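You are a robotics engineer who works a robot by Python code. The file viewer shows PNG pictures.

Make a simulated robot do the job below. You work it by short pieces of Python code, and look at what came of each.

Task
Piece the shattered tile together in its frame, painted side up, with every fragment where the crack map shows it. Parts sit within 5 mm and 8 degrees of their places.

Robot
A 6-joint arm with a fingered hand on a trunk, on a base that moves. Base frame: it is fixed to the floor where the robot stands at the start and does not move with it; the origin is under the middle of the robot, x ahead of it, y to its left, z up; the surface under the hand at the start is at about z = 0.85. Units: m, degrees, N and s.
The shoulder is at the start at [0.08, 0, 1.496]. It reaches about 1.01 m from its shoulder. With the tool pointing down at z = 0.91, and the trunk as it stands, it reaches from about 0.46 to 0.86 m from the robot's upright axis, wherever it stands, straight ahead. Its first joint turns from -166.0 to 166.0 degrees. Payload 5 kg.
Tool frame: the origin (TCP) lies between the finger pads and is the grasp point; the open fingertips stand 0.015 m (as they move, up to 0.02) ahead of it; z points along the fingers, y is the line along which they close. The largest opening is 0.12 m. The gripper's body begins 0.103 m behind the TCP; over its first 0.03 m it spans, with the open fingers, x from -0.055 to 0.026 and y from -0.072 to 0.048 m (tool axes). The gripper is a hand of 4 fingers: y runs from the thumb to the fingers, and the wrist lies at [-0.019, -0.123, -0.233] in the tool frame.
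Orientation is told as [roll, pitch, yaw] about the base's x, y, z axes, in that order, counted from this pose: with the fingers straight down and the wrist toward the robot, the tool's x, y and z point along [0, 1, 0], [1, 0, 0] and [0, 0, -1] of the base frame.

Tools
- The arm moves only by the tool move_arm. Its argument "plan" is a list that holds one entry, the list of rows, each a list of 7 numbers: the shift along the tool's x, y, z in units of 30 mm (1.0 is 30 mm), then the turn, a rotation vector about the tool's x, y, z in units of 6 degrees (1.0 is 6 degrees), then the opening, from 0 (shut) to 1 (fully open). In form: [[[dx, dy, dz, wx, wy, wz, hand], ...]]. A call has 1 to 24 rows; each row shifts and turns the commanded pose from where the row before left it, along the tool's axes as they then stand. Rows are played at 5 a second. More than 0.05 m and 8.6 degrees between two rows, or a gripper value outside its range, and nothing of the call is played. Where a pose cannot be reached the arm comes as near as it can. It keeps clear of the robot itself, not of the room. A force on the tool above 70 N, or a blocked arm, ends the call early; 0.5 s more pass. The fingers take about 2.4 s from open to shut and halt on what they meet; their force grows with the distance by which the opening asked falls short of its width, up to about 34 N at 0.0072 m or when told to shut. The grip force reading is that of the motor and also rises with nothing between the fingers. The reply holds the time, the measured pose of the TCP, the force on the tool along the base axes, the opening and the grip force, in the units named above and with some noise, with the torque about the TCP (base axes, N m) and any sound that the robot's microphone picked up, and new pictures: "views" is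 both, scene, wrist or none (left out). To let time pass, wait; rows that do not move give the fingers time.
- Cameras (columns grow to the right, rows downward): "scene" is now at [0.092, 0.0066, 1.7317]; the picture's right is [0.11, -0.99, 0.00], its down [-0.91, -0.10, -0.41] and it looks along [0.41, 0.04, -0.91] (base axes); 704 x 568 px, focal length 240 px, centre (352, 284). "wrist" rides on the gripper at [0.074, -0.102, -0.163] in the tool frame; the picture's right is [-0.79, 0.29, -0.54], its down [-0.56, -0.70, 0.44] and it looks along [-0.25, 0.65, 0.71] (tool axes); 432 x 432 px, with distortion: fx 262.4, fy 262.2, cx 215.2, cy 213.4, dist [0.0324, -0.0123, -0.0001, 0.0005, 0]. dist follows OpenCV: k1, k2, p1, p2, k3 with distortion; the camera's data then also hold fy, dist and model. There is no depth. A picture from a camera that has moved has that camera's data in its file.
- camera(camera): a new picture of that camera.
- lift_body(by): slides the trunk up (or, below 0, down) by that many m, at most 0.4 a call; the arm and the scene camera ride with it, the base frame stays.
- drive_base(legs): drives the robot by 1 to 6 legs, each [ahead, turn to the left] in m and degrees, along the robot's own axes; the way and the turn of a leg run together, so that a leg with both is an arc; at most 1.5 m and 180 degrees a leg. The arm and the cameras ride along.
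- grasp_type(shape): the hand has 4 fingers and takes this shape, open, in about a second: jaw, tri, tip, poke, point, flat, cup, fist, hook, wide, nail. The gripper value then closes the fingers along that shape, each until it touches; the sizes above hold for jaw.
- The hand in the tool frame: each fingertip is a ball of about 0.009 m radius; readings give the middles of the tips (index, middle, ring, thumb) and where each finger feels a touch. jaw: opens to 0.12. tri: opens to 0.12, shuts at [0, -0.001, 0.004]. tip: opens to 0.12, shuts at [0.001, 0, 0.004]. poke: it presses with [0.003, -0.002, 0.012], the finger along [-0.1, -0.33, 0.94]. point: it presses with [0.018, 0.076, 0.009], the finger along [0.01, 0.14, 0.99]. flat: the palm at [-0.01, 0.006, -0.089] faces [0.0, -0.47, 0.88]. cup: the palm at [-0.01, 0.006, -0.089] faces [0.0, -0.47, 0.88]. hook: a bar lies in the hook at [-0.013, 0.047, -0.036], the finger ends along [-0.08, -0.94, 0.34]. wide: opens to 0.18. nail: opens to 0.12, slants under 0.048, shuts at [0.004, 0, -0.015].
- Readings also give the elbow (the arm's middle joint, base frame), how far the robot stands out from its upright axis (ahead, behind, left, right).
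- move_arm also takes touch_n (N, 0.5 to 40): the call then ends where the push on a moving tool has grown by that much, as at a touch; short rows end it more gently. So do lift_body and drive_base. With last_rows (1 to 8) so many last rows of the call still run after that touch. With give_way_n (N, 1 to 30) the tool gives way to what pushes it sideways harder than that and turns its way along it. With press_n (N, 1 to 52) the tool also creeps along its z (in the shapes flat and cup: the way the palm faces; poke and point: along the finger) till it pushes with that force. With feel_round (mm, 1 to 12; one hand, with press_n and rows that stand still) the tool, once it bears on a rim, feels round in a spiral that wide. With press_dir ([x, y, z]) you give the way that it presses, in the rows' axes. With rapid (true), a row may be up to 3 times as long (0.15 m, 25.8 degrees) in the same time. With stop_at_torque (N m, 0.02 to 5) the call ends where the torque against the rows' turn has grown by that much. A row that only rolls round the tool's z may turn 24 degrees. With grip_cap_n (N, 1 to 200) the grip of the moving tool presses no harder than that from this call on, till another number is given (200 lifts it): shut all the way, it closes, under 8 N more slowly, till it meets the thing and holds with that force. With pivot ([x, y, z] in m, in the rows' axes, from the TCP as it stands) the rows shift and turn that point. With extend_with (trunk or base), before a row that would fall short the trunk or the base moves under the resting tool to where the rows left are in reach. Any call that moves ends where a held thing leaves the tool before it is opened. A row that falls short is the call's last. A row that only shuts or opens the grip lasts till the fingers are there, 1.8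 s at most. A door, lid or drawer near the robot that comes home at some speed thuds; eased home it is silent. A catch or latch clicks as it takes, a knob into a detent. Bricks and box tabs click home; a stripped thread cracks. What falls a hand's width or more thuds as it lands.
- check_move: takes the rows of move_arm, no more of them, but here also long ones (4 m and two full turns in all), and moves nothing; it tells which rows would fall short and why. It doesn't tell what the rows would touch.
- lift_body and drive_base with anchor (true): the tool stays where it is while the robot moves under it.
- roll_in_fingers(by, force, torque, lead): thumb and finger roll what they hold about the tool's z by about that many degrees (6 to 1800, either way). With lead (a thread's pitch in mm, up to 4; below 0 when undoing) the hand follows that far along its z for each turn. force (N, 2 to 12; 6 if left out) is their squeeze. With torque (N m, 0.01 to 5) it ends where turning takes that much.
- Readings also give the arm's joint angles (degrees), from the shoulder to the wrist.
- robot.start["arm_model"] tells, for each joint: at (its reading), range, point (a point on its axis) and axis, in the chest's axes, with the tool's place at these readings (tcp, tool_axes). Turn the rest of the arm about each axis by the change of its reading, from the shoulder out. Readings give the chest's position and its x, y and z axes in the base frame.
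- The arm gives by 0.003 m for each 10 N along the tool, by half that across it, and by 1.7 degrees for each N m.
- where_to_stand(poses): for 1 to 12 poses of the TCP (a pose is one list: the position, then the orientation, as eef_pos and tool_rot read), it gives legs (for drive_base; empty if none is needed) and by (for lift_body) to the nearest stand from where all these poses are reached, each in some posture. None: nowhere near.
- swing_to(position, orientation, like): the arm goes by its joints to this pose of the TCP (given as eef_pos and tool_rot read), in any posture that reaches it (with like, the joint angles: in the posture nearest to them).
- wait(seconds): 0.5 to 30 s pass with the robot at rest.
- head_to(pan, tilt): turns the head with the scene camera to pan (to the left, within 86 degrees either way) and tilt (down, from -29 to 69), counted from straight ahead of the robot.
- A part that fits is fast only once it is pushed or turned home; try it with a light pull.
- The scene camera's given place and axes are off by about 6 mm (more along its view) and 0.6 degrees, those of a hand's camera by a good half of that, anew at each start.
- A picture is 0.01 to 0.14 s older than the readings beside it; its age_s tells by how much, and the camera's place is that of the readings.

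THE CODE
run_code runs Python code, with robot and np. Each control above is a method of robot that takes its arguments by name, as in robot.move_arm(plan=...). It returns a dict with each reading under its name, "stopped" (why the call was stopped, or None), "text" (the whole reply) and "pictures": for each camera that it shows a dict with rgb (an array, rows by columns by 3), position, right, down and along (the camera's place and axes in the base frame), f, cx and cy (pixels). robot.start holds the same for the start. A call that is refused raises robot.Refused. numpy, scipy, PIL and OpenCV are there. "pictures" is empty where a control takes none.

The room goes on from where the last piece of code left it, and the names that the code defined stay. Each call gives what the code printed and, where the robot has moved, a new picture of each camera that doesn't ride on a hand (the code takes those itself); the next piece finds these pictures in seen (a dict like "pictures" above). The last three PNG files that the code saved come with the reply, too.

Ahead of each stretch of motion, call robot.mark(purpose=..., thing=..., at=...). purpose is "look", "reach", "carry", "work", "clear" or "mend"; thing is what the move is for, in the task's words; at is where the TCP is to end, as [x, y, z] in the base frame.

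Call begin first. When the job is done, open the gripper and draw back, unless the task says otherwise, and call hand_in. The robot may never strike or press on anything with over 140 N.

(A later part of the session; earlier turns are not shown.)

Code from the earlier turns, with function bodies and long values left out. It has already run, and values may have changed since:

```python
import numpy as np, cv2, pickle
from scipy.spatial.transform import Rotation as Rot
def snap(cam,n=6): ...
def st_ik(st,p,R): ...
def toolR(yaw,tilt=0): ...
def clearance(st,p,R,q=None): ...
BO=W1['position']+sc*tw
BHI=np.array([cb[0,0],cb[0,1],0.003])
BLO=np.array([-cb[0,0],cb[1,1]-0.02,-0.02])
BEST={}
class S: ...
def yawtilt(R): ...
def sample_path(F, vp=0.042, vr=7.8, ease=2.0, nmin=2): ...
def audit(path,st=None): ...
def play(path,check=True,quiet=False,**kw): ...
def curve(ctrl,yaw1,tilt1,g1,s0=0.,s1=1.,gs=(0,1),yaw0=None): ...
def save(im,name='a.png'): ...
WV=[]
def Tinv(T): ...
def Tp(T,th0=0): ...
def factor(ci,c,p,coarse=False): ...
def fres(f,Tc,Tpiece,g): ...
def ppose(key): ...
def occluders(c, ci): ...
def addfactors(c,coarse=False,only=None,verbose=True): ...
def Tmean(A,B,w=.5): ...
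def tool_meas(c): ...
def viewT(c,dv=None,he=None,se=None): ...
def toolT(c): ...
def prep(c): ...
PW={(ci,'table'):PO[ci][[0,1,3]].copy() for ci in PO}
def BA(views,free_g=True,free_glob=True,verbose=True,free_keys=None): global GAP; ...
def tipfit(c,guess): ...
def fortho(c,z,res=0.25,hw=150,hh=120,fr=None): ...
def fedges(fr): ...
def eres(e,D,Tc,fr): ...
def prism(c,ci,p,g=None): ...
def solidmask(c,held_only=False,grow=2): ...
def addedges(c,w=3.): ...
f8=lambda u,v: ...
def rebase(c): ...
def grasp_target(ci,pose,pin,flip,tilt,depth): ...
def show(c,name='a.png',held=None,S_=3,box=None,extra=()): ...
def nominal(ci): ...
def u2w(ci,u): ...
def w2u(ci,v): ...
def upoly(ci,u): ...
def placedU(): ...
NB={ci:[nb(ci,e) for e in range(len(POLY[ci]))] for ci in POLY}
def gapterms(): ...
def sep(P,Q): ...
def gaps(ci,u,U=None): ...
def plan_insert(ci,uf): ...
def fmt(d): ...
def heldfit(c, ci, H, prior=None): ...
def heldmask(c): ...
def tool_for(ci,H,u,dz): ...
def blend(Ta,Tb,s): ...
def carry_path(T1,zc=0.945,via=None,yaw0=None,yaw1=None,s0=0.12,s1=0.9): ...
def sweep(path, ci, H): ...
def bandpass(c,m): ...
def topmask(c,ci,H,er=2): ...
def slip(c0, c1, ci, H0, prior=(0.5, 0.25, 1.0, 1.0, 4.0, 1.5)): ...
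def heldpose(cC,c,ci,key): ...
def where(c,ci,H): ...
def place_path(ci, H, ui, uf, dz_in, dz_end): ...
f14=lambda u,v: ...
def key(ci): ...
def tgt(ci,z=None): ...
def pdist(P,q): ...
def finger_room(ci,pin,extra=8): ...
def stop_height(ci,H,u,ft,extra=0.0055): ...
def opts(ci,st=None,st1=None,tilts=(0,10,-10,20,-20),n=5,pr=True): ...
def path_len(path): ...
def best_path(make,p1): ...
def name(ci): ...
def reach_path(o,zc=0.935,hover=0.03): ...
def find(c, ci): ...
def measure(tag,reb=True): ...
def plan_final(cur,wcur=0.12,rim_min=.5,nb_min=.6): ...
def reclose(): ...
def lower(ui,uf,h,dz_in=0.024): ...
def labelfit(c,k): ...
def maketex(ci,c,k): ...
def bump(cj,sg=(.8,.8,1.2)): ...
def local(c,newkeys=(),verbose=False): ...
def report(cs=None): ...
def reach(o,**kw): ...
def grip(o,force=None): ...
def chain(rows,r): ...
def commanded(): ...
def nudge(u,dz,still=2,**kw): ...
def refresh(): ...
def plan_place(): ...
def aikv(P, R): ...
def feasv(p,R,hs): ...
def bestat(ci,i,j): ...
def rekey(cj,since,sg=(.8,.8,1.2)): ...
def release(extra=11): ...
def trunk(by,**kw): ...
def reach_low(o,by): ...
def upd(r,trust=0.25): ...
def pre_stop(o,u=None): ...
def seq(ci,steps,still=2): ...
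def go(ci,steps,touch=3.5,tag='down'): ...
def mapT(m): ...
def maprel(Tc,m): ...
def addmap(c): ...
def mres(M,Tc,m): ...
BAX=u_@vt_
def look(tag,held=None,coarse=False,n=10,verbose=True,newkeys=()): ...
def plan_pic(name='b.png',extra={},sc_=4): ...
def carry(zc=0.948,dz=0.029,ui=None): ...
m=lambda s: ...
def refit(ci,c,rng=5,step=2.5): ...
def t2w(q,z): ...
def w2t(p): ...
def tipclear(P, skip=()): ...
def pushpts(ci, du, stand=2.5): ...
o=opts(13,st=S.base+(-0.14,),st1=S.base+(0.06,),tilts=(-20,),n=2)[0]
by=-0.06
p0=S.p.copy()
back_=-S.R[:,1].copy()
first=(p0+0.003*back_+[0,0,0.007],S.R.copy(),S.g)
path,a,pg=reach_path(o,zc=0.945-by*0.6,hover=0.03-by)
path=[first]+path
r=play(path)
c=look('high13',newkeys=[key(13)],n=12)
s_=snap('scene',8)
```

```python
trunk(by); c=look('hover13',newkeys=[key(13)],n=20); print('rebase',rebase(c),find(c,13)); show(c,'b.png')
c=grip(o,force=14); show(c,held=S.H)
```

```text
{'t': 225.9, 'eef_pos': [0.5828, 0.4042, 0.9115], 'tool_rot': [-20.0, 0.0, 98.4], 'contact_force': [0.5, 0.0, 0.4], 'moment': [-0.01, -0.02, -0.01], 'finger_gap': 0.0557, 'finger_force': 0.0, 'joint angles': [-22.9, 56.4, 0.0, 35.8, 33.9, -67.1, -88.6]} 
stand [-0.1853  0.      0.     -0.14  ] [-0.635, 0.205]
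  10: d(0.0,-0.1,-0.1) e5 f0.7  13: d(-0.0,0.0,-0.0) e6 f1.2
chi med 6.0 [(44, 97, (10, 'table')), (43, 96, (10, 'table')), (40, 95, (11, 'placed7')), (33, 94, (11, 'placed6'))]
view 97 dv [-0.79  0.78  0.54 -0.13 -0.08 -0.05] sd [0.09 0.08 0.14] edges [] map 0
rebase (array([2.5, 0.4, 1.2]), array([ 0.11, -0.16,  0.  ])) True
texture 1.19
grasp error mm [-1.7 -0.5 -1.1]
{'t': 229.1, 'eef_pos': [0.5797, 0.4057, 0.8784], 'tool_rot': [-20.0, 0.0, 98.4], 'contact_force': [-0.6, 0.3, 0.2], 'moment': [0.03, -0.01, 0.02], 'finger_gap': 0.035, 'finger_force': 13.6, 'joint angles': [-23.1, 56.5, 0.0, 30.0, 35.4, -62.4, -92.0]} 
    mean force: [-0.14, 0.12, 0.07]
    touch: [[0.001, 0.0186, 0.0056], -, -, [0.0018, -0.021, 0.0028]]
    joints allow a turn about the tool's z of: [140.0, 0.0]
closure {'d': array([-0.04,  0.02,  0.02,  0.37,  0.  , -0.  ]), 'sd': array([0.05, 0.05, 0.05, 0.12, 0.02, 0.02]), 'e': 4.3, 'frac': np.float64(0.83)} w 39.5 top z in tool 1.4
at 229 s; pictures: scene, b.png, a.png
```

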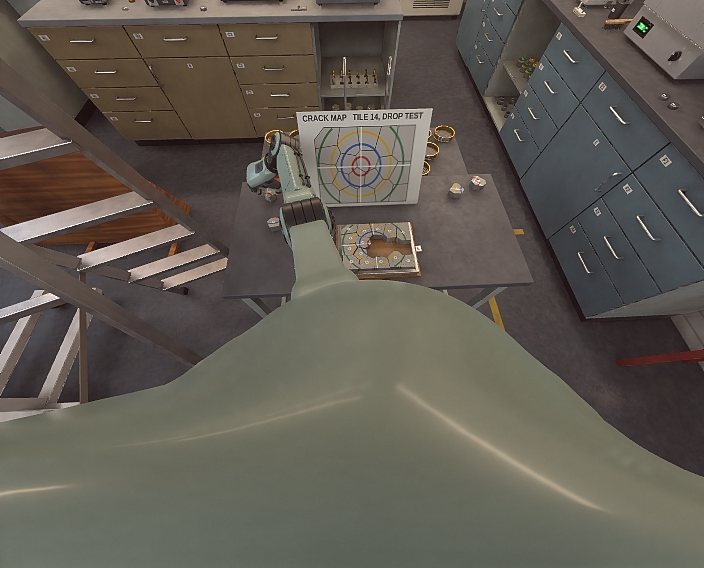

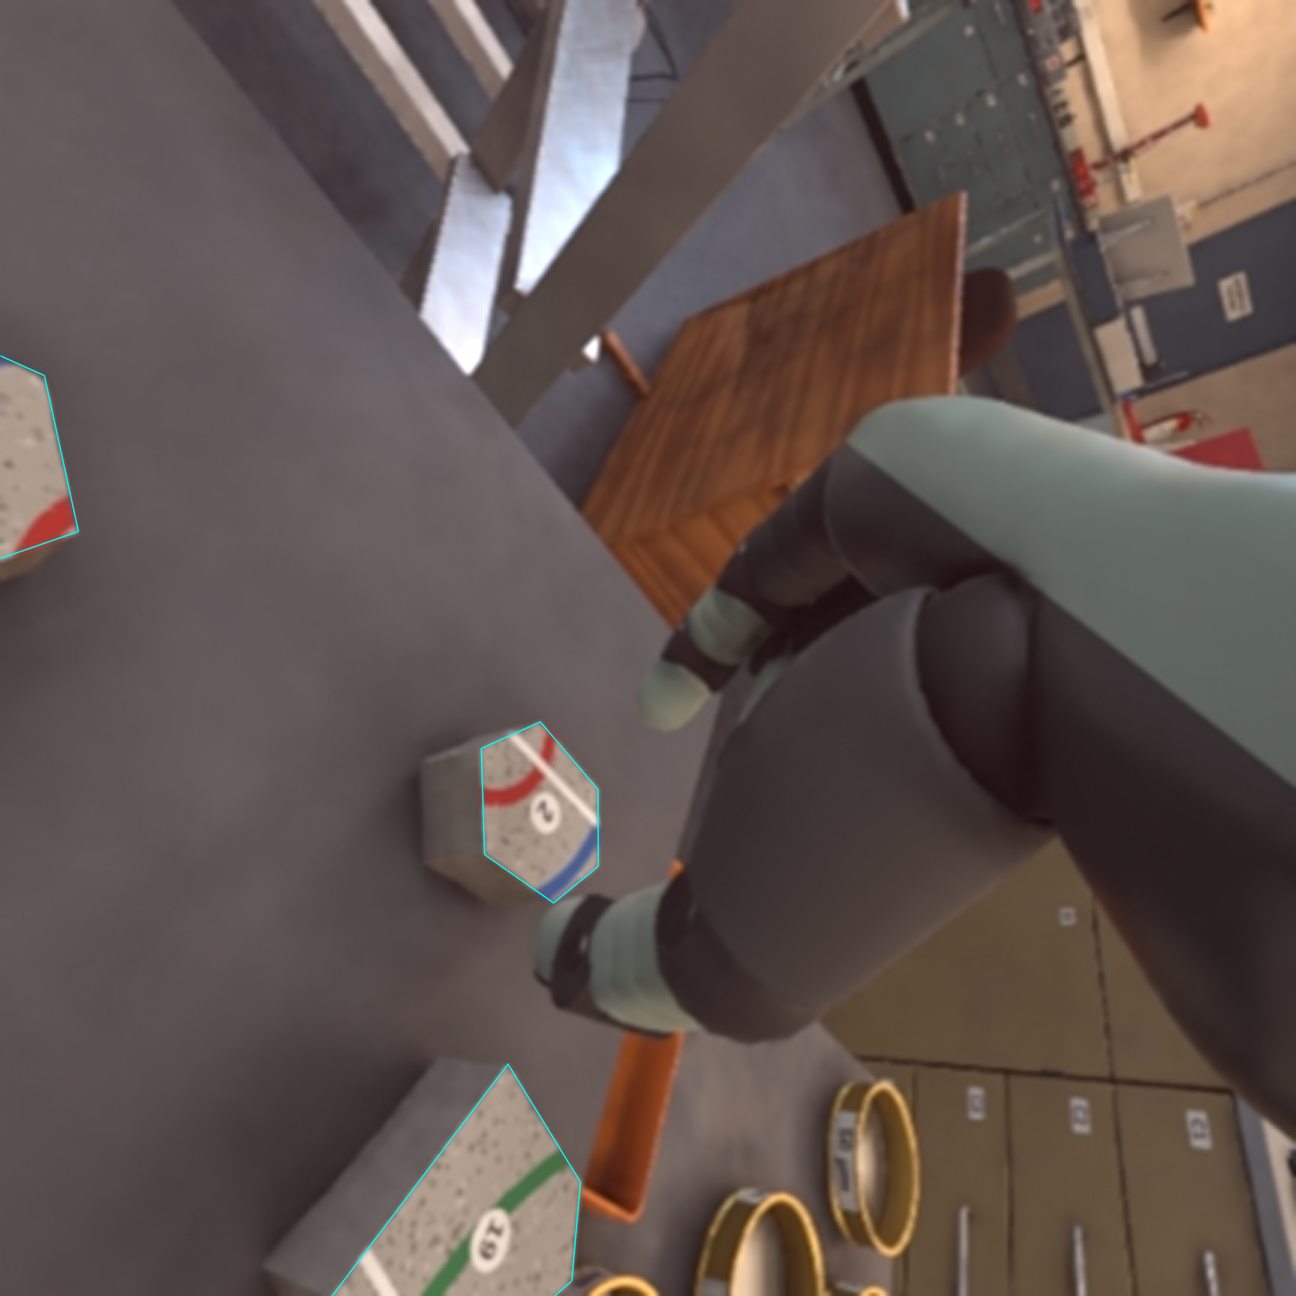

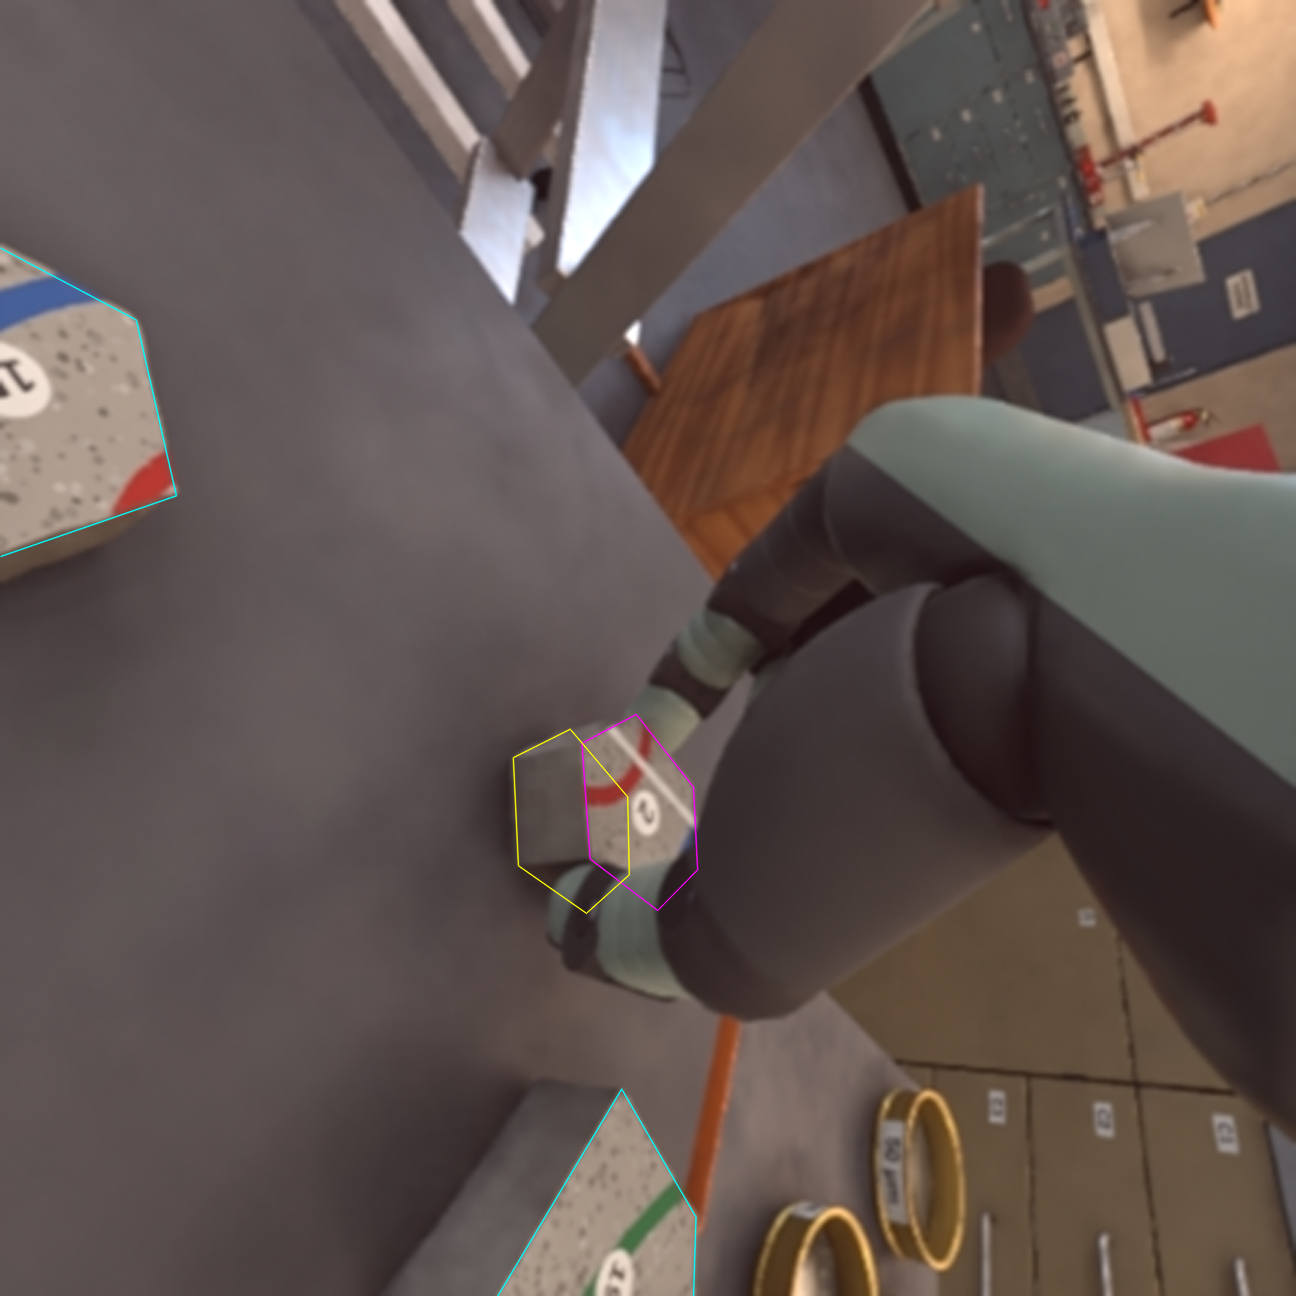

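```python
ft=np.array(S.r['fingertips']); Hi=Tinv(S.H)
print([np.round((Hi@np.r_[f,1])[:3]*1000,1) for f in (ft[0],ft[3],[0.001,0.0186,0.0056],[0.0018,-0.021,0.0028])])
uf,gi=plan_final(13); print(uf,fmt(gaps(13,uf)))
for u in ([0,0,0],[3,0.5,0],[4.5,1.7,0],[6,2.5,0],[5,2,-1]): print(u,fmt(gaps(13,np.array(u,float))))
def carry_high(T1,zc=0.95):
    # from a raised start, sweep down to the hover
    p1=T1[:3,3]; y1,t1=yawtilt(T1[:3,:3]); E=Rot.from_matrix(T1[:3,:3]@toolR(y1,t1).T).as_rotvec(); p0=S.p.copy()
    def make(via,s0,s1):
        ctrl=([np.r_[via[0],(p0[2]+zc)/2+.02]] if via else [])+[np.r_[p1[:2],zc+.03],np.r_[p1[:2],zc-.005],p1]
        F0=curve(ctrl,y1,t1,S.g,max(0,s0-.1),s1)
        def F(s):
            p,R,g=F0(s); return p,Rot.from_rotvec(E*s).as_matrix()@R,g
        return sample_path(F,vp=lambda s:0.016+0.026*min(1,(1-s)/.25))
    return best_path(make,p1)
ui=np.array([5.5,2.2,-0.5]); T1=tool_for(13,S.H,ui,0.029)
sv=(S.p.copy(),S.st); S.p=S.p+[0,0,.2]; S.st=S.base+(0.06,)
path,a=carry_high(T1); print(sweep(path,13,S.H))
for p,R,g in path: print(np.round(p,3),np.round(yawtilt(R)),np.round(clearance(S.st,p,R),3),np.round(st_ik(S.st,p,R)))
S.p,S.st=sv
```

```text
[array([25.6,  2.9, -4.7]), array([-28.2,   2.8,  -2.3]), array([19. ,  2.9, -5.4]), array([-20.6,   3.9,  -3. ])]
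[ 1.76637742 -0.59790908 -1.304041  ] {7: 4.39, 12: 0.55, 18: 0.87, 19: 1.47}
[0, 0, 0] {7: 3.07, 12: -1.4, 18: 0.59, 19: 2.89}
[3, 0.5, 0] {7: 4.5, 12: 1.64, 18: 2.5, 19: 1.78}
[4.5, 1.7, 0] {7: 4.45, 12: 3.26, 18: 4.29, 19: 2.04}
[6, 2.5, 0] {7: 4.73, 12: 4.84, 18: 5.74, 19: 1.97}
[5, 2, -1] {7: 4.34, 12: 3.96, 18: 4.81, 19: 2.13}
path {'n': 27, 'margin': 5.1, 'board': 0.087, 'elbow': 0.185, 'dq': 14} bow 0 s0 0.1
0.005
[0.573 0.392 1.075] [ 97. -20.] [0.098 0.37 ] [-23.  52.  39.  34. -66. -89.]
[0.557 0.361 1.068] [ 94. -20.] [0.087 0.324] [-21.  44.  53.  32. -70. -83.]
[0.538 0.326 1.059] [ 89. -20.] [0.088 0.288] [-19.  37.  65.  29. -73. -78.]
[0.52 0.29 1.05] [ 84. -20.] [0.102 0.26 ] [-18.  30.  75.  27. -74. -73.]
[0.501 0.255 1.041] [ 77. -20.] [0.098 0.237] [-16.  25.  83.  25. -74. -68.]
[0.483 0.22  1.032] [ 70. -20.] [0.102 0.219] [-14.  19.  90.  21. -73. -62.]
[0.467 0.189 1.023] [ 63. -20.] [0.112 0.207] [-13.  15.  95.  17. -72. -56.]
[0.453 0.163 1.015] [ 55. -20.] [0.121 0.199] [-13.  11.  99.  13. -70. -49.]
[0.441 0.139 1.008] [ 47. -20.] [0.128 0.193] [-12.   8. 102.   8. -69. -42.]
[0.43  0.118 1.002] [ 40. -20.] [0.135 0.189] [-12.   5. 103.   2. -67. -34.]
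[0.42  0.1   0.996] [ 32. -20.] [0.14  0.187] [-13.   3. 105.  -3. -67. -26.]
[0.412 0.084 0.99 ] [ 25. -20.] [0.146 0.186] [-13.   2. 105.  -9. -67. -18.]
[0.404 0.069 0.984] [ 17. -20.] [0.15  0.185] [-14.   1. 105. -15. -68.  -9.]
[0.397 0.056 0.979] [  9. -20.] [0.155 0.185] [-15.   1. 105. -20. -70.  -1.]
[0.391 0.045 0.974] [  2. -20.] [0.159 0.185] [-15.   1. 104. -25. -72.   7.]
[0.386 0.035 0.969] [ -6. -20.] [0.164 0.185] [-16.   2. 102. -30. -75.  15.]
[0.381 0.026 0.965] [-13. -20.] [0.168 0.186] [-17.   3. 100. -33. -78.  23.]
[0.377 0.018 0.96 ] [-21. -20.] [0.173 0.188] [-17.   4.  98. -36. -82.  30.]
[0.373 0.011 0.956] [-28. -20.] [0.177 0.19 ] [-17.   6.  96. -39. -86.  36.]
[0.37  0.005 0.952] [-36. -20.] [0.181 0.192] [-17.   7.  93. -40. -89.  43.]
[ 0.368 -0.001  0.948] [-44. -20.] [0.186 0.195] [-17.   9.  89. -41. -93.  49.]
[ 0.365 -0.005  0.943] [-51. -20.] [0.19 0.2 ] [-16.  11.  86. -42. -97.  55.]
[ 0.364 -0.008  0.939] [-59. -20.] [0.181 0.205] [ -16.   14.   82.  -42. -100.   62.]
[ 0.362 -0.011  0.935] [-66. -20.] [0.165 0.21 ] [ -15.   16.   78.  -41. -103.   68.]
[ 0.361 -0.013  0.93 ] [-74. -20.] [0.149 0.217] [ -14.   18.   74.  -39. -106.   75.]
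[ 0.361 -0.014  0.924] [-80. -20.] [0.136 0.224] [ -13.   21.   69.  -38. -108.   80.]
[ 0.361 -0.014  0.917] [-80. -20.] [0.133 0.224] [ -13.   21.   68.  -38. -107.   81.]
at 229 s; pictures: none, as the robot has not moved
```

```python
robot.mark(purpose='carry',thing=name(13),at=tool_for(13,S.H,np.zeros(3),0)[:3,3].tolist())
r=trunk(0.2); assert not r['stopped'] and r['finger_gap']>0.03
path,a=carry_high(T1); assert a['margin']>0 and sweep(path,13,S.H)>0.0035
r=play(path+[path[-1]]*2); assert not r['stopped']
c=measure('hoverplace13'); refresh(); ui,uf,h=plan_place(); show(c,held=S.H); report([12,7,18,19])
```

```text
{'t': 231.8, 'eef_pos': [0.5793, 0.4057, 1.0774], 'tool_rot': [-20.0, 0.1, 98.4], 'contact_force': [0.5, 0.2, -0.6], 'moment': [-0.01, 0.01, 0.01], 'finger_gap': 0.0346, 'finger_force': 13.8, 'joint angles': [-23.1, 56.4, 0.0, 29.9, 35.4, -62.3, -92.1]} 
    touch: [[0.0006, 0.0192, 0.0051], -, -, [0.001, -0.0225, 0.003]]
stand [-0.1853  0.      0.      0.06  ] [-0.835, 0.005]
path {'n': 27, 'margin': 5.1, 'board': 0.087, 'elbow': 0.185, 'dq': 14} bow 0 s0 0.1
{'t': 238.2, 'eef_pos': [0.3596, -0.0128, 0.9164], 'tool_rot': [-20.3, -0.1, -80.4], 'contact_force': [-0.5, 0.3, -0.6], 'moment': [-0.01, 0.04, 0.0], 'finger_gap': 0.0331, 'finger_force': 13.1, 'joint angles': [-13.0, 20.9, 0.0, 67.7, -37.7, -107.2, 81.3]} 
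    mean force: [-0.03, 0.68, -1.63]
    touch: [[0.0013, 0.0189, 0.004], -, -, [0.0017, -0.0207, 0.0026]]
    joints allow a turn about the tool's z of: [40.0, -190.0]
  1: d(0.0,-0.0,-0.0) e4 f0.4  2: d(0.0,0.0,-0.0) e5 f0.9  3: d(0.0,0.0,0.1) e4 f0.9  4: d(0.0,0.1,0.1) e6 f0.9  5: d(-0.1,-0.1,-0.3) e5 f0.9  6: d(-0.0,-0.0,-0.0) e5 f0.9  7: d(0.1,-0.0,0.0) e5 f1.0  11: d(-0.0,0.0,-0.0) e4 f0.9  12: d(-0.0,-0.0,0.1) e5 f0.9  17: d(-0.0,-0.0,0.0) e4 f0.7  18: d(0.1,0.1,0.1) e7 f0.5
chi med 7.6 [(58, 100, (7, 'placed3')), (50, 100, (3, 'placed5')), (48, 95, (12, 'placed4')), (47, 95, (11, 'placed7'))]
view 100 dv [ 0.04  0.94 -0.35 -0.06  0.05  0.02] sd [0.03 0.04 0.04] edges [1, 6, 7] map 0
slip {'d': array([0.9 , 0.28, 0.2 , 0.1 , 1.3 , 0.83]), 'sd': array([0.13, 0.2 , 0.3 , 0.23, 0.23, 0.18]), 'ncc': 0.987}
rebase (array([-1.1, -0.5,  0.1]), array([-0.14,  0.14, -0.26]))
held u [ 5.65  1.51 -1.62] bottom [5.79 1.96] dz 28.5 tilt [-0.16 -1.11] {7: 4.73, 12: 4.77, 18: 5.07, 19: 1.65}
zp-zt 9.09 top z in tool 1.7 rebase (array([ 0.1,  0.1, -0. ]), array([-0., -0.,  0.]))
held u [ 5.65  1.46 -1.62] bottom [5.79 1.91] dz 28.5 tilt [-0.16 -1.12] {7: 4.78, 12: 4.8, 18: 5.04, 19: 1.6}
final [ 1.9  -0.65 -1.31] {7: 4.5, 12: 0.75, 18: 0.92, 19: 1.36} later gaps [0.48 1.47] | insert [ 3.68  1.97 -1.32] {7: 3.5, 12: 2.75, 18: 4.08, 19: 2.73} | stop 0.0132 12
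  cell 12 u [ 2.64 -1.43 -1.35] sd [0.08 0.09 0.12] {7: 2.59, 11: 4.01, 17: 1.33, 18: 0.49}
  cell 7 u [-1.01  1.35  0.42] sd [0.08 0.09 0.07] {2: 1.41, 6: 0.37, 11: 1.88, 12: 2.59}
  cell 18 u [ 2.54 -0.59 -0.65] sd [0.08 0.1  0.08] {12: 0.49, 17: 2.22, 19: 0.54, 'B': 0.92}
  cell 19 u [ 1.67 -0.79 -0.5 ] sd [0.08 0.09 0.04] {15: 0.89, 18: 0.54, 'B': 0.76}
at 238 s; pictures: scene, a.png
```

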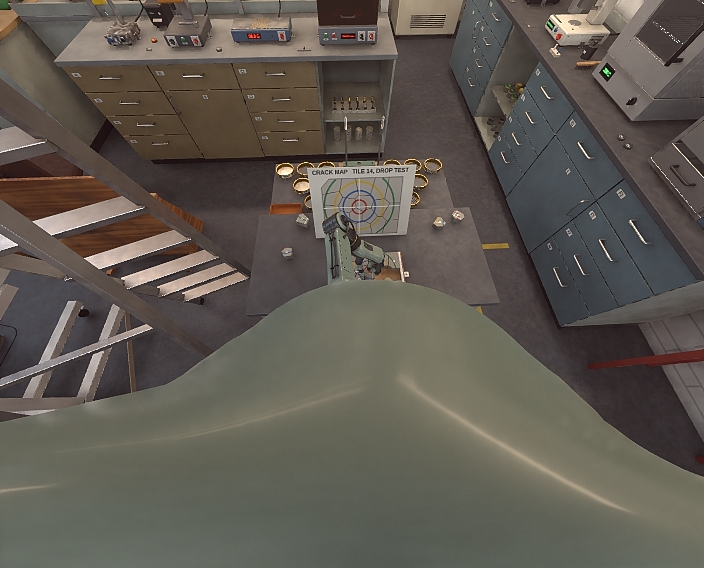

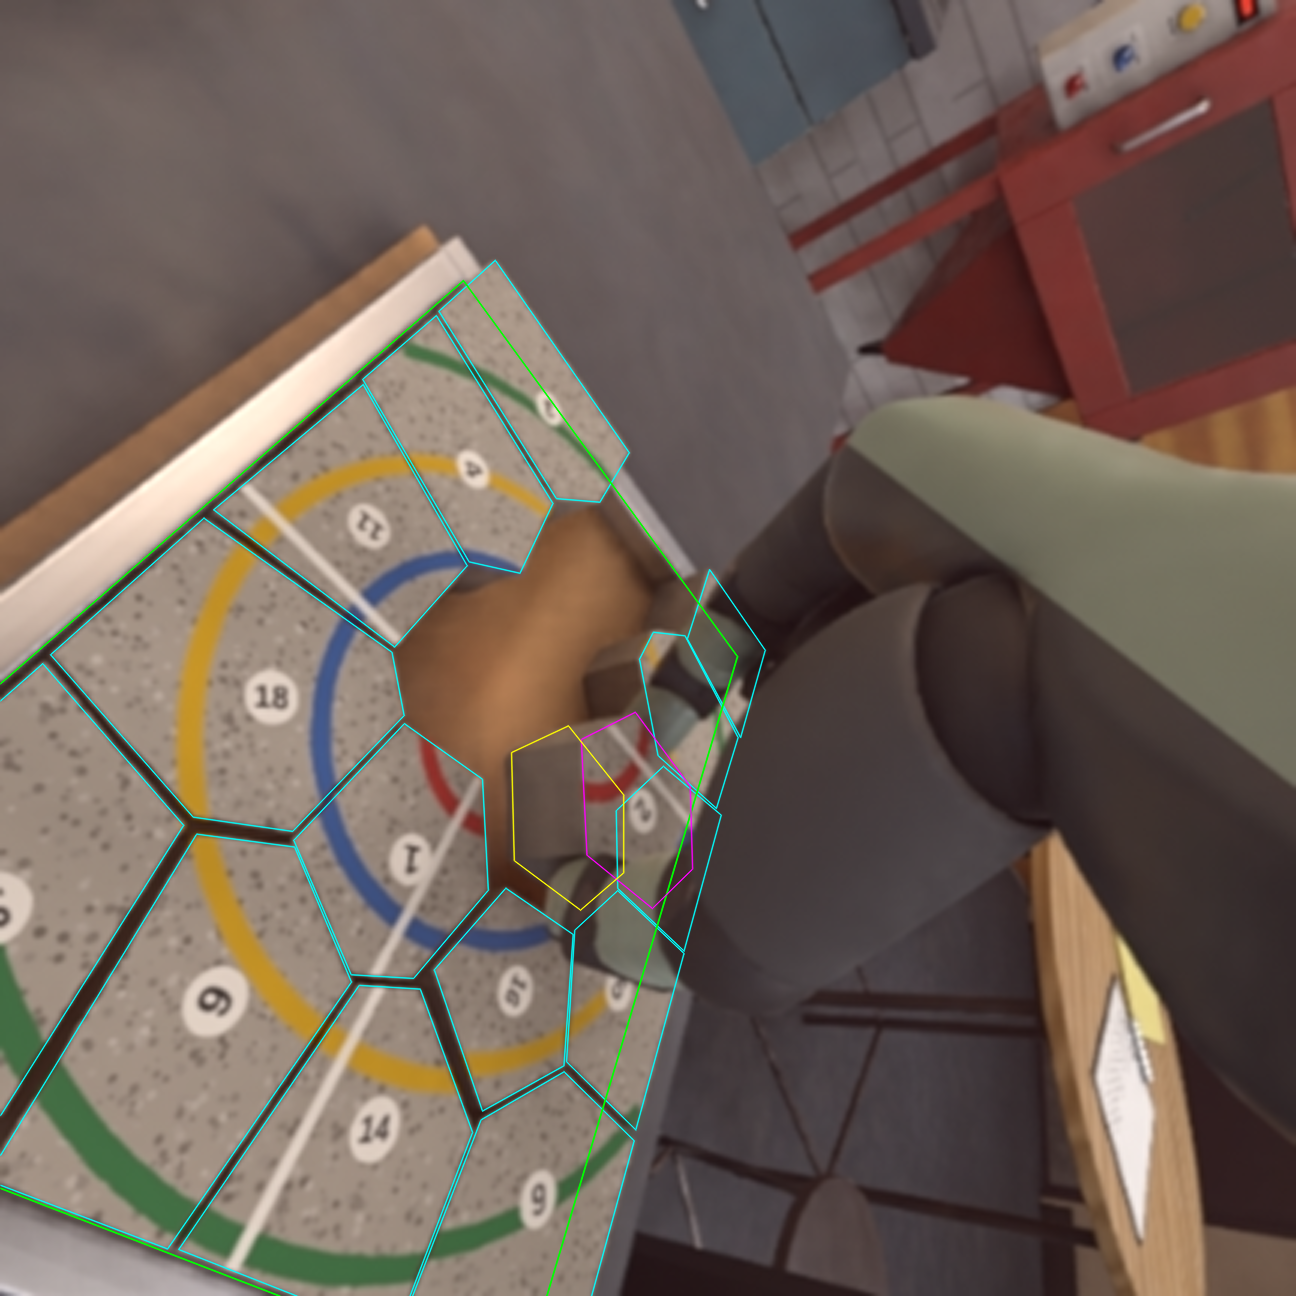

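```python
u0=np.array([4.3,2.3,-1.0]); uf2=np.array([-0.1,-0.1,-0.6]); print(fmt(gaps(13,u0)),fmt(gaps(13,uf2)))
m=lambda s:u0+(uf2-u0)*s; n0=len(WV)
path=seq(13,[(u0,0.026),(u0,0.022),(m(.15),0.018),(m(.4),0.015),(m(.7),0.0136),(m(1),0.0133)]); print(audit(path))
robot.mark(purpose='carry',thing=name(13),at=path[-1][0].tolist()); r=play(path,touch_n=3.5)
bump(12,(2,2,2)); PW[key(12)]=u2w(12,np.array([1.3,-1.3,-1.2])); bump(18,(.5,.5,.8)); bump(17,(.5,.5,.8))
c=measure('down13',reb=False); report([12,17,18]); show(c,held=S.H)
```

```text
{7: 3.67, 12: 3.35, 18: 4.75, 19: 2.73} {7: 2.97, 12: -1.33, 18: 0.53, 19: 2.95}
{'n': 8, 'margin': 6.1, 'board': 0.126, 'elbow': 0.226, 'dq': 1}
{'t': 239.8, 'eef_pos': [0.3598, -0.0115, 0.9033], 'tool_rot': [-21.4, 0.6, -79.5], 'contact_force': [0.0, 0.6, 2.0], 'moment': [0.13, 0.01, -0.03], 'finger_gap': 0.0331, 'finger_force': 14.0, 'joint angles': [-13.1, 21.7, 0.0, 64.1, -36.9, -105.2, 81.6]} STOPPED: stopped in row 6: the force on the tool changed by as much as was asked; the commanded pose now lies on the row's line, as far along as the tool got
    touch: [[0.0006, 0.019, 0.0051], -, -, [0.0017, -0.0229, 0.0058]]
    joints allow a turn about the tool's z of: [30.0, -180.0]
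    stopped in row 6: the force on the tool changed by as much as was asked; the commanded pose now lies on the row's line, as far along as the tool got
  1: d(0.0,0.0,-0.1) e5 f0.6  2: d(0.0,-0.0,0.0) e5 f0.9  3: d(0.0,0.0,0.0) e4 f0.9  4: d(0.0,0.1,0.1) e5 f0.9  5: d(-0.1,-0.1,-0.2) e5 f0.9  6: d(0.0,-0.0,-0.0) e4 f0.9  7: d(0.0,-0.0,-0.0) e6 f0.8  11: d(-0.0,0.0,-0.0) e4 f0.9  12: d(0.0,-0.0,-0.0) e8 f0.7  17: d(-0.0,-0.0,0.0) e4 f0.7  18: d(-0.0,0.0,-0.1) e6 f0.3
chi med 7.9 [(58, 95, (12, 'placed4')), (49, 95, (11, 'placed7')), (49, 100, (3, 'placed5')), (44, 101, (3, 'placed5'))]
view 101 dv [ 0.27 -0.08  0.29 -0.01  0.03 -0.06] sd [0.02 0.04 0.04] edges [1, 6, 7] map 0
slip {'d': array([ 0.49,  0.19,  0.13,  0.03,  0.99, -0.28]), 'sd': array([0.13, 0.19, 0.29, 0.21, 0.21, 0.16]), 'ncc': 0.989}
held u [2.49 1.88 0.47] bottom [2.19 1.74] dz 14.7 tilt [0.65 0.45] {7: 3.08, 12: 0.91, 18: 3.18, 19: 3.14}
  cell 12 u [ 2.67 -1.65 -1.56] sd [0.06 0.06 0.26] {7: 2.79, 11: 4.1, 17: 1.21, 18: 0.12}
  cell 17 u [ 1.74 -0.51 -0.85] sd [0.06 0.05 0.06] {11: 0.67, 12: 1.21, 18: 2.01, 'L': 3.04, 'B': 0.9}
  cell 18 u [ 2.31 -0.52 -0.88] sd [0.17 0.19 0.51] {12: 0.12, 17: 2.01, 19: 0.71, 'B': 0.9}
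at 240 s; pictures: scene, a.png
```

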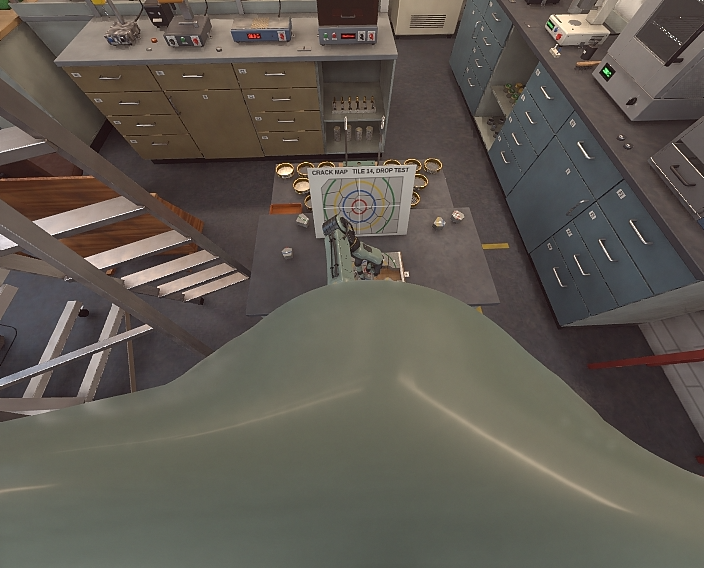

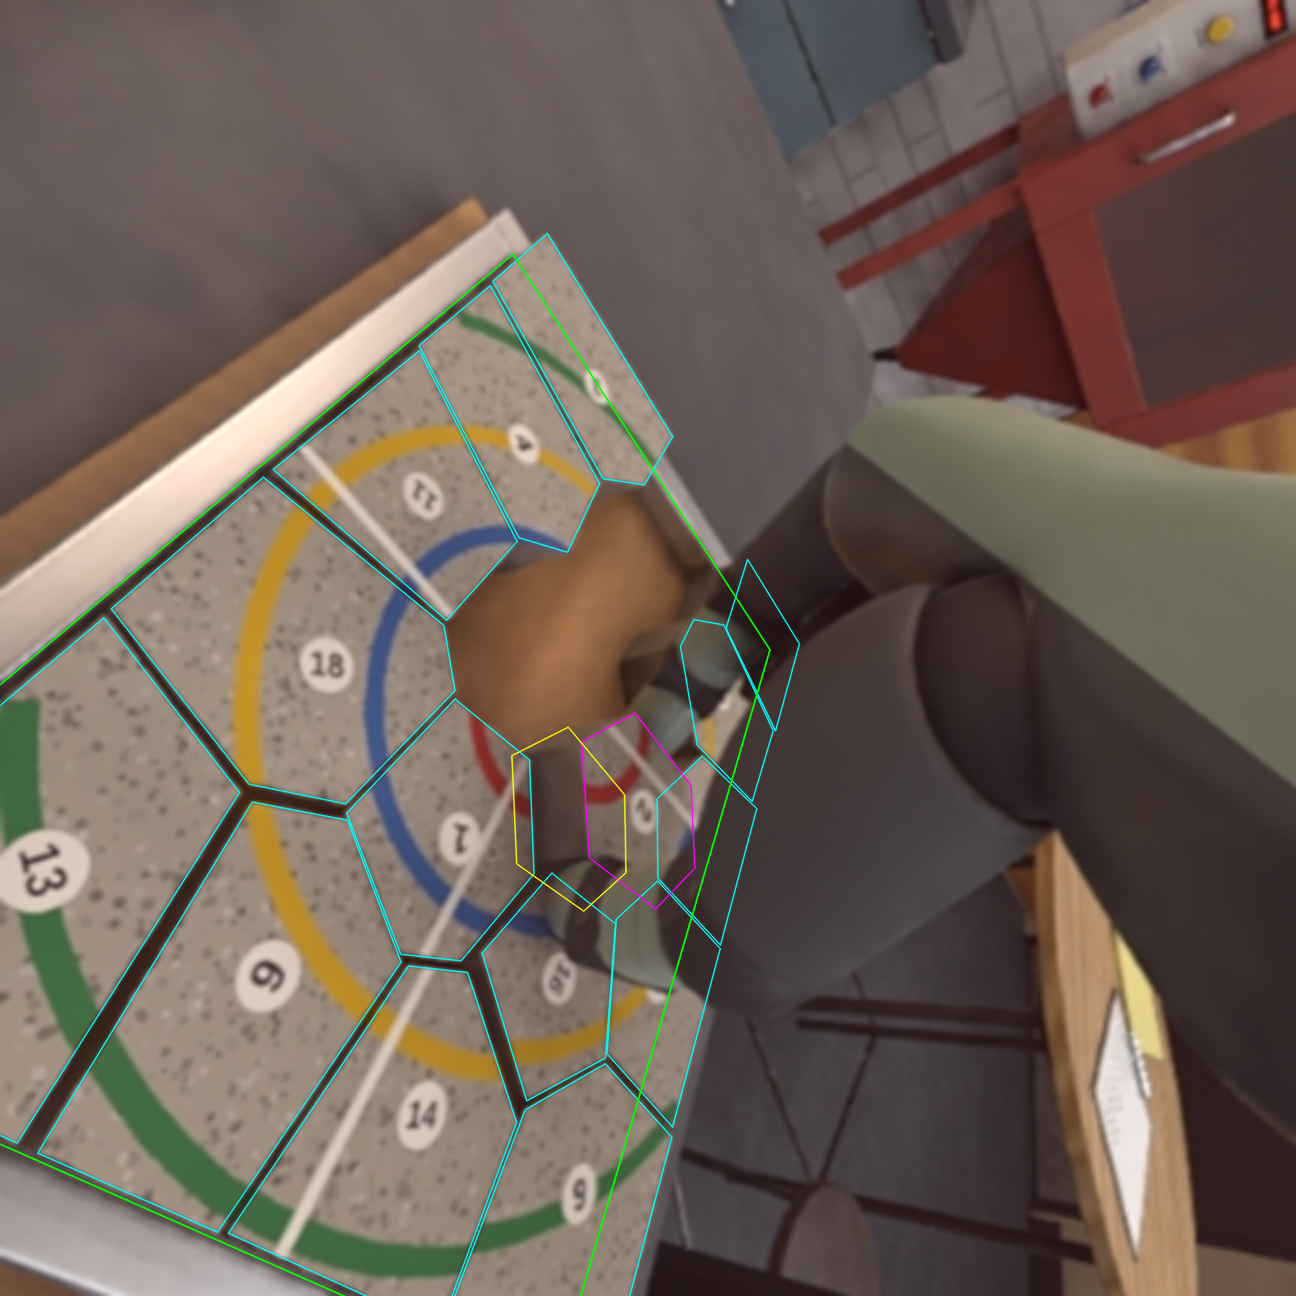

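```python
rebase(WV[-1]); u0=S.u.copy(); m=lambda s:u0+(uf2-u0)*s
path=seq(13,[(m(.15),0.0163),(m(.6),0.0163),(m(1),0.0163)])
r=play(path,touch_n=4)
bump(12,(2,2,2)); PW[key(12)]=u2w(12,np.array([1.3,-1.4,-1.2])); bump(18,(.5,.5,.8)); bump(17,(.5,.5,.8))
c=measure('down13',reb=False); report([12,17,18]); show(c,held=S.H)
```

```text
{'t': 241.1, 'eef_pos': [0.3573, -0.0103, 0.903], 'tool_rot': [-20.8, -0.3, -80.3], 'contact_force': [0.3, -1.3, 1.0], 'moment': [0.01, 0.01, -0.02], 'finger_gap': 0.0331, 'finger_force': 13.9, 'joint angles': [-13.6, 21.3, 0.0, 64.6, -37.4, -105.8, 83.2]} 
    mean force: [0.54, -0.91, 1.16]
    touch: [[0.0016, 0.0186, 0.0047], -, -, [0.0007, -0.0216, 0.0046]]
    joints allow a turn about the tool's z of: [30.0, -180.0]
  1: d(-0.0,0.0,-0.1) e5 f0.5  2: d(-0.0,0.0,-0.0) e5 f0.9  3: d(0.0,0.0,0.0) e4 f0.9  4: d(0.0,0.1,-0.0) e5 f0.9  5: d(-0.0,-0.0,-0.1) e4 f0.9  6: d(0.0,-0.0,0.0) e4 f0.9  7: d(0.0,0.0,-0.1) e5 f0.9  11: d(-0.0,0.0,-0.0) e4 f0.9  12: d(0.0,-0.0,0.0) e8 f0.7  17: d(0.0,-0.0,0.0) e4 f0.7  18: d(-0.1,0.1,-0.7) e7 f0.3
chi med 6.4 [(54, 95, (12, 'placed4')), (50, 95, (11, 'placed7')), (50, 100, (3, 'placed5')), (44, 101, (3, 'placed5'))]
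view 102 dv [-0.01  0.42 -0.42  0.01 -0.05  0.06] sd [0.01 0.02 0.03] edges [1, 6, 7] map 0
slip {'d': array([ 0.73,  0.18, -0.03,  0.02,  1.36,  0.04]), 'sd': array([0.13, 0.19, 0.29, 0.2 , 0.21, 0.16]), 'ncc': 0.99}
held u [ 0.96 -0.24 -0.82] bottom [1.08 0.02] dz 15.5 tilt [-0.19 -0.66] {7: 3.58, 12: 0.44, 18: 1.35, 19: 2.42}
  cell 12 u [ 2.19 -2.03 -1.17] sd [0.06 0.06 0.28] {7: 3.42, 11: 4.0, 17: 0.7, 18: 0.15}
  cell 17 u [ 1.78 -0.58 -0.84] sd [0.05 0.03 0.06] {11: 0.73, 12: 0.7, 18: 1.65, 'L': 3.09, 'B': 0.84}
  cell 18 u [ 2.2  -0.65 -1.43] sd [0.22 0.25 0.54] {12: 0.15, 17: 1.65, 19: 0.67, 'B': 0.55}
at 241 s; pictures: scene, a.png
```

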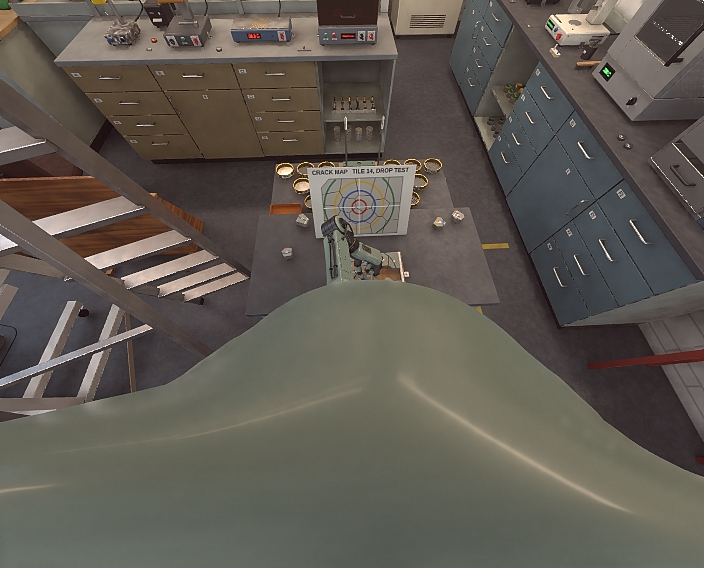

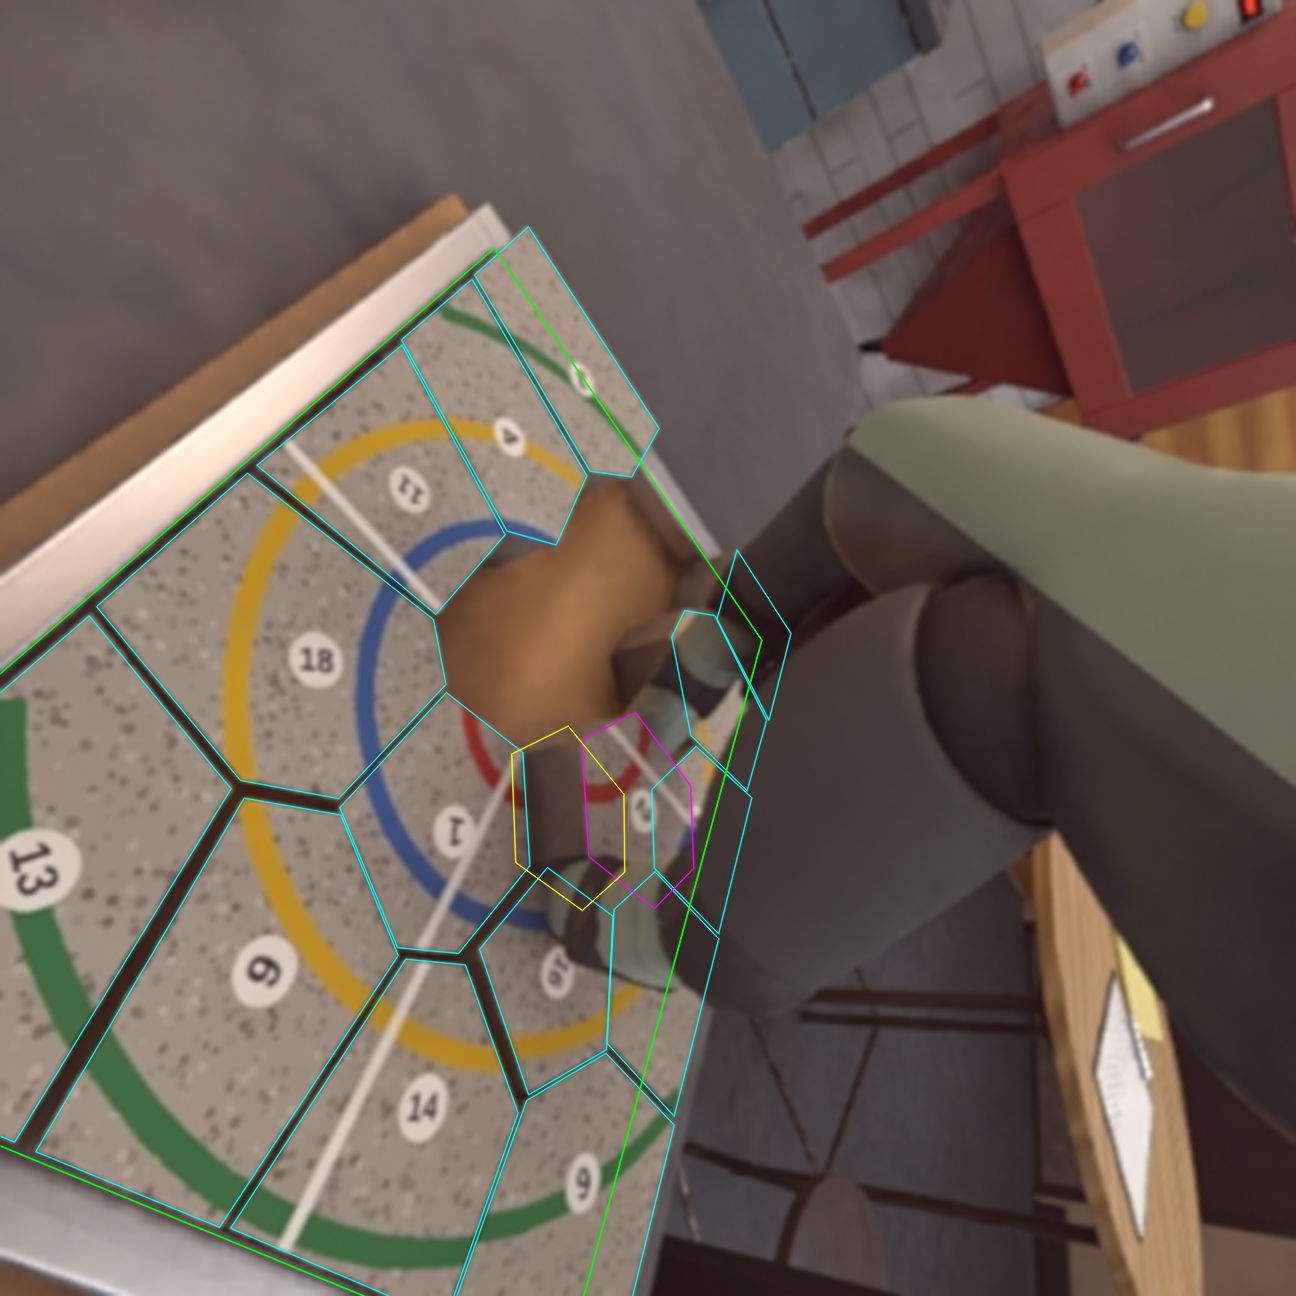

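```python
c=release(); 
if key(13) not in c['F']: refit(13,c)
show(c)
```

```text
{'t': 242.6, 'eef_pos': [0.3573, -0.0101, 0.903], 'tool_rot': [-20.8, -0.4, -80.5], 'contact_force': [-0.5, 0.4, -0.8], 'moment': [0.01, 0.0, 0.02], 'finger_gap': 0.0505, 'finger_force': 0.0, 'joint angles': [-13.7, 21.3, 0.0, 64.5, -37.4, -105.8, 83.2]} 
    mean force: [0.06, -0.31, 0.05]
    joints allow a turn about the tool's z of: [30.0, -180.0]
  1: d(-0.0,-0.0,-0.1) e5 f0.6  2: d(-0.0,-0.0,0.0) e5 f0.9  3: d(0.0,-0.0,0.1) e4 f0.9  4: d(0.0,0.1,0.1) e5 f0.9  5: d(-0.0,-0.0,-0.1) e5 f0.9  6: d(-0.0,0.0,0.0) e5 f0.9  7: d(-0.0,0.0,-0.0) e5 f0.9  11: d(-0.0,-0.0,-0.0) e4 f0.9  12:BAD d(-1.6,-1.7,2.4) e15 f0.5  13: d(0.0,-0.0,-0.0) e6 f1.0  17: d(0.0,0.0,0.0) e4 f0.7  19: d(0.0,0.0,-0.0) e4 f0.3
chi med 4.9 [(48, 103, (3, 'placed5')), (44, 101, (3, 'placed5')), (44, 102, (3, 'placed5')), (13, 103, (17, 'placed12'))]
view 103 dv [-0.03  0.42 -0.41 -0.02 -0.1  -0.08] sd [0.02 0.03 0.05] edges [1, 6, 7] map 0
fit shift on release [ 4.01  2.28 -0.86]
  cell 13 u [ 4.97  2.04 -1.68] sd [0.05 0.05 0.14] {7: 4.3, 12: 4.44, 18: 5.1, 19: 1.94}
  cell 18 u [ 2.2  -0.65 -1.43] sd [0.83 0.84 1.32] {12: 0.15, 13: 5.1, 17: 1.62, 19: 0.62, 'B': 0.55}
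  cell 19 u [ 1.7  -0.63 -0.19] sd [0.08 0.11 0.34] {13: 1.94, 15: 0.72, 18: 0.62, 'B': 1.07}
  cell 7 u [-0.65  1.81  0.53] sd [0.03 0.03 0.06] {2: 0.88, 6: 0.46, 11: 2.4, 12: 3.87, 13: 4.3}
  cell 12 u [ 2.19 -2.04 -1.17] sd [0.8  0.8  1.23] {7: 3.87, 11: 3.96, 13: 4.44, 17: 0.76, 18: 0.15}
at 243 s; pictures: scene, a.png
```

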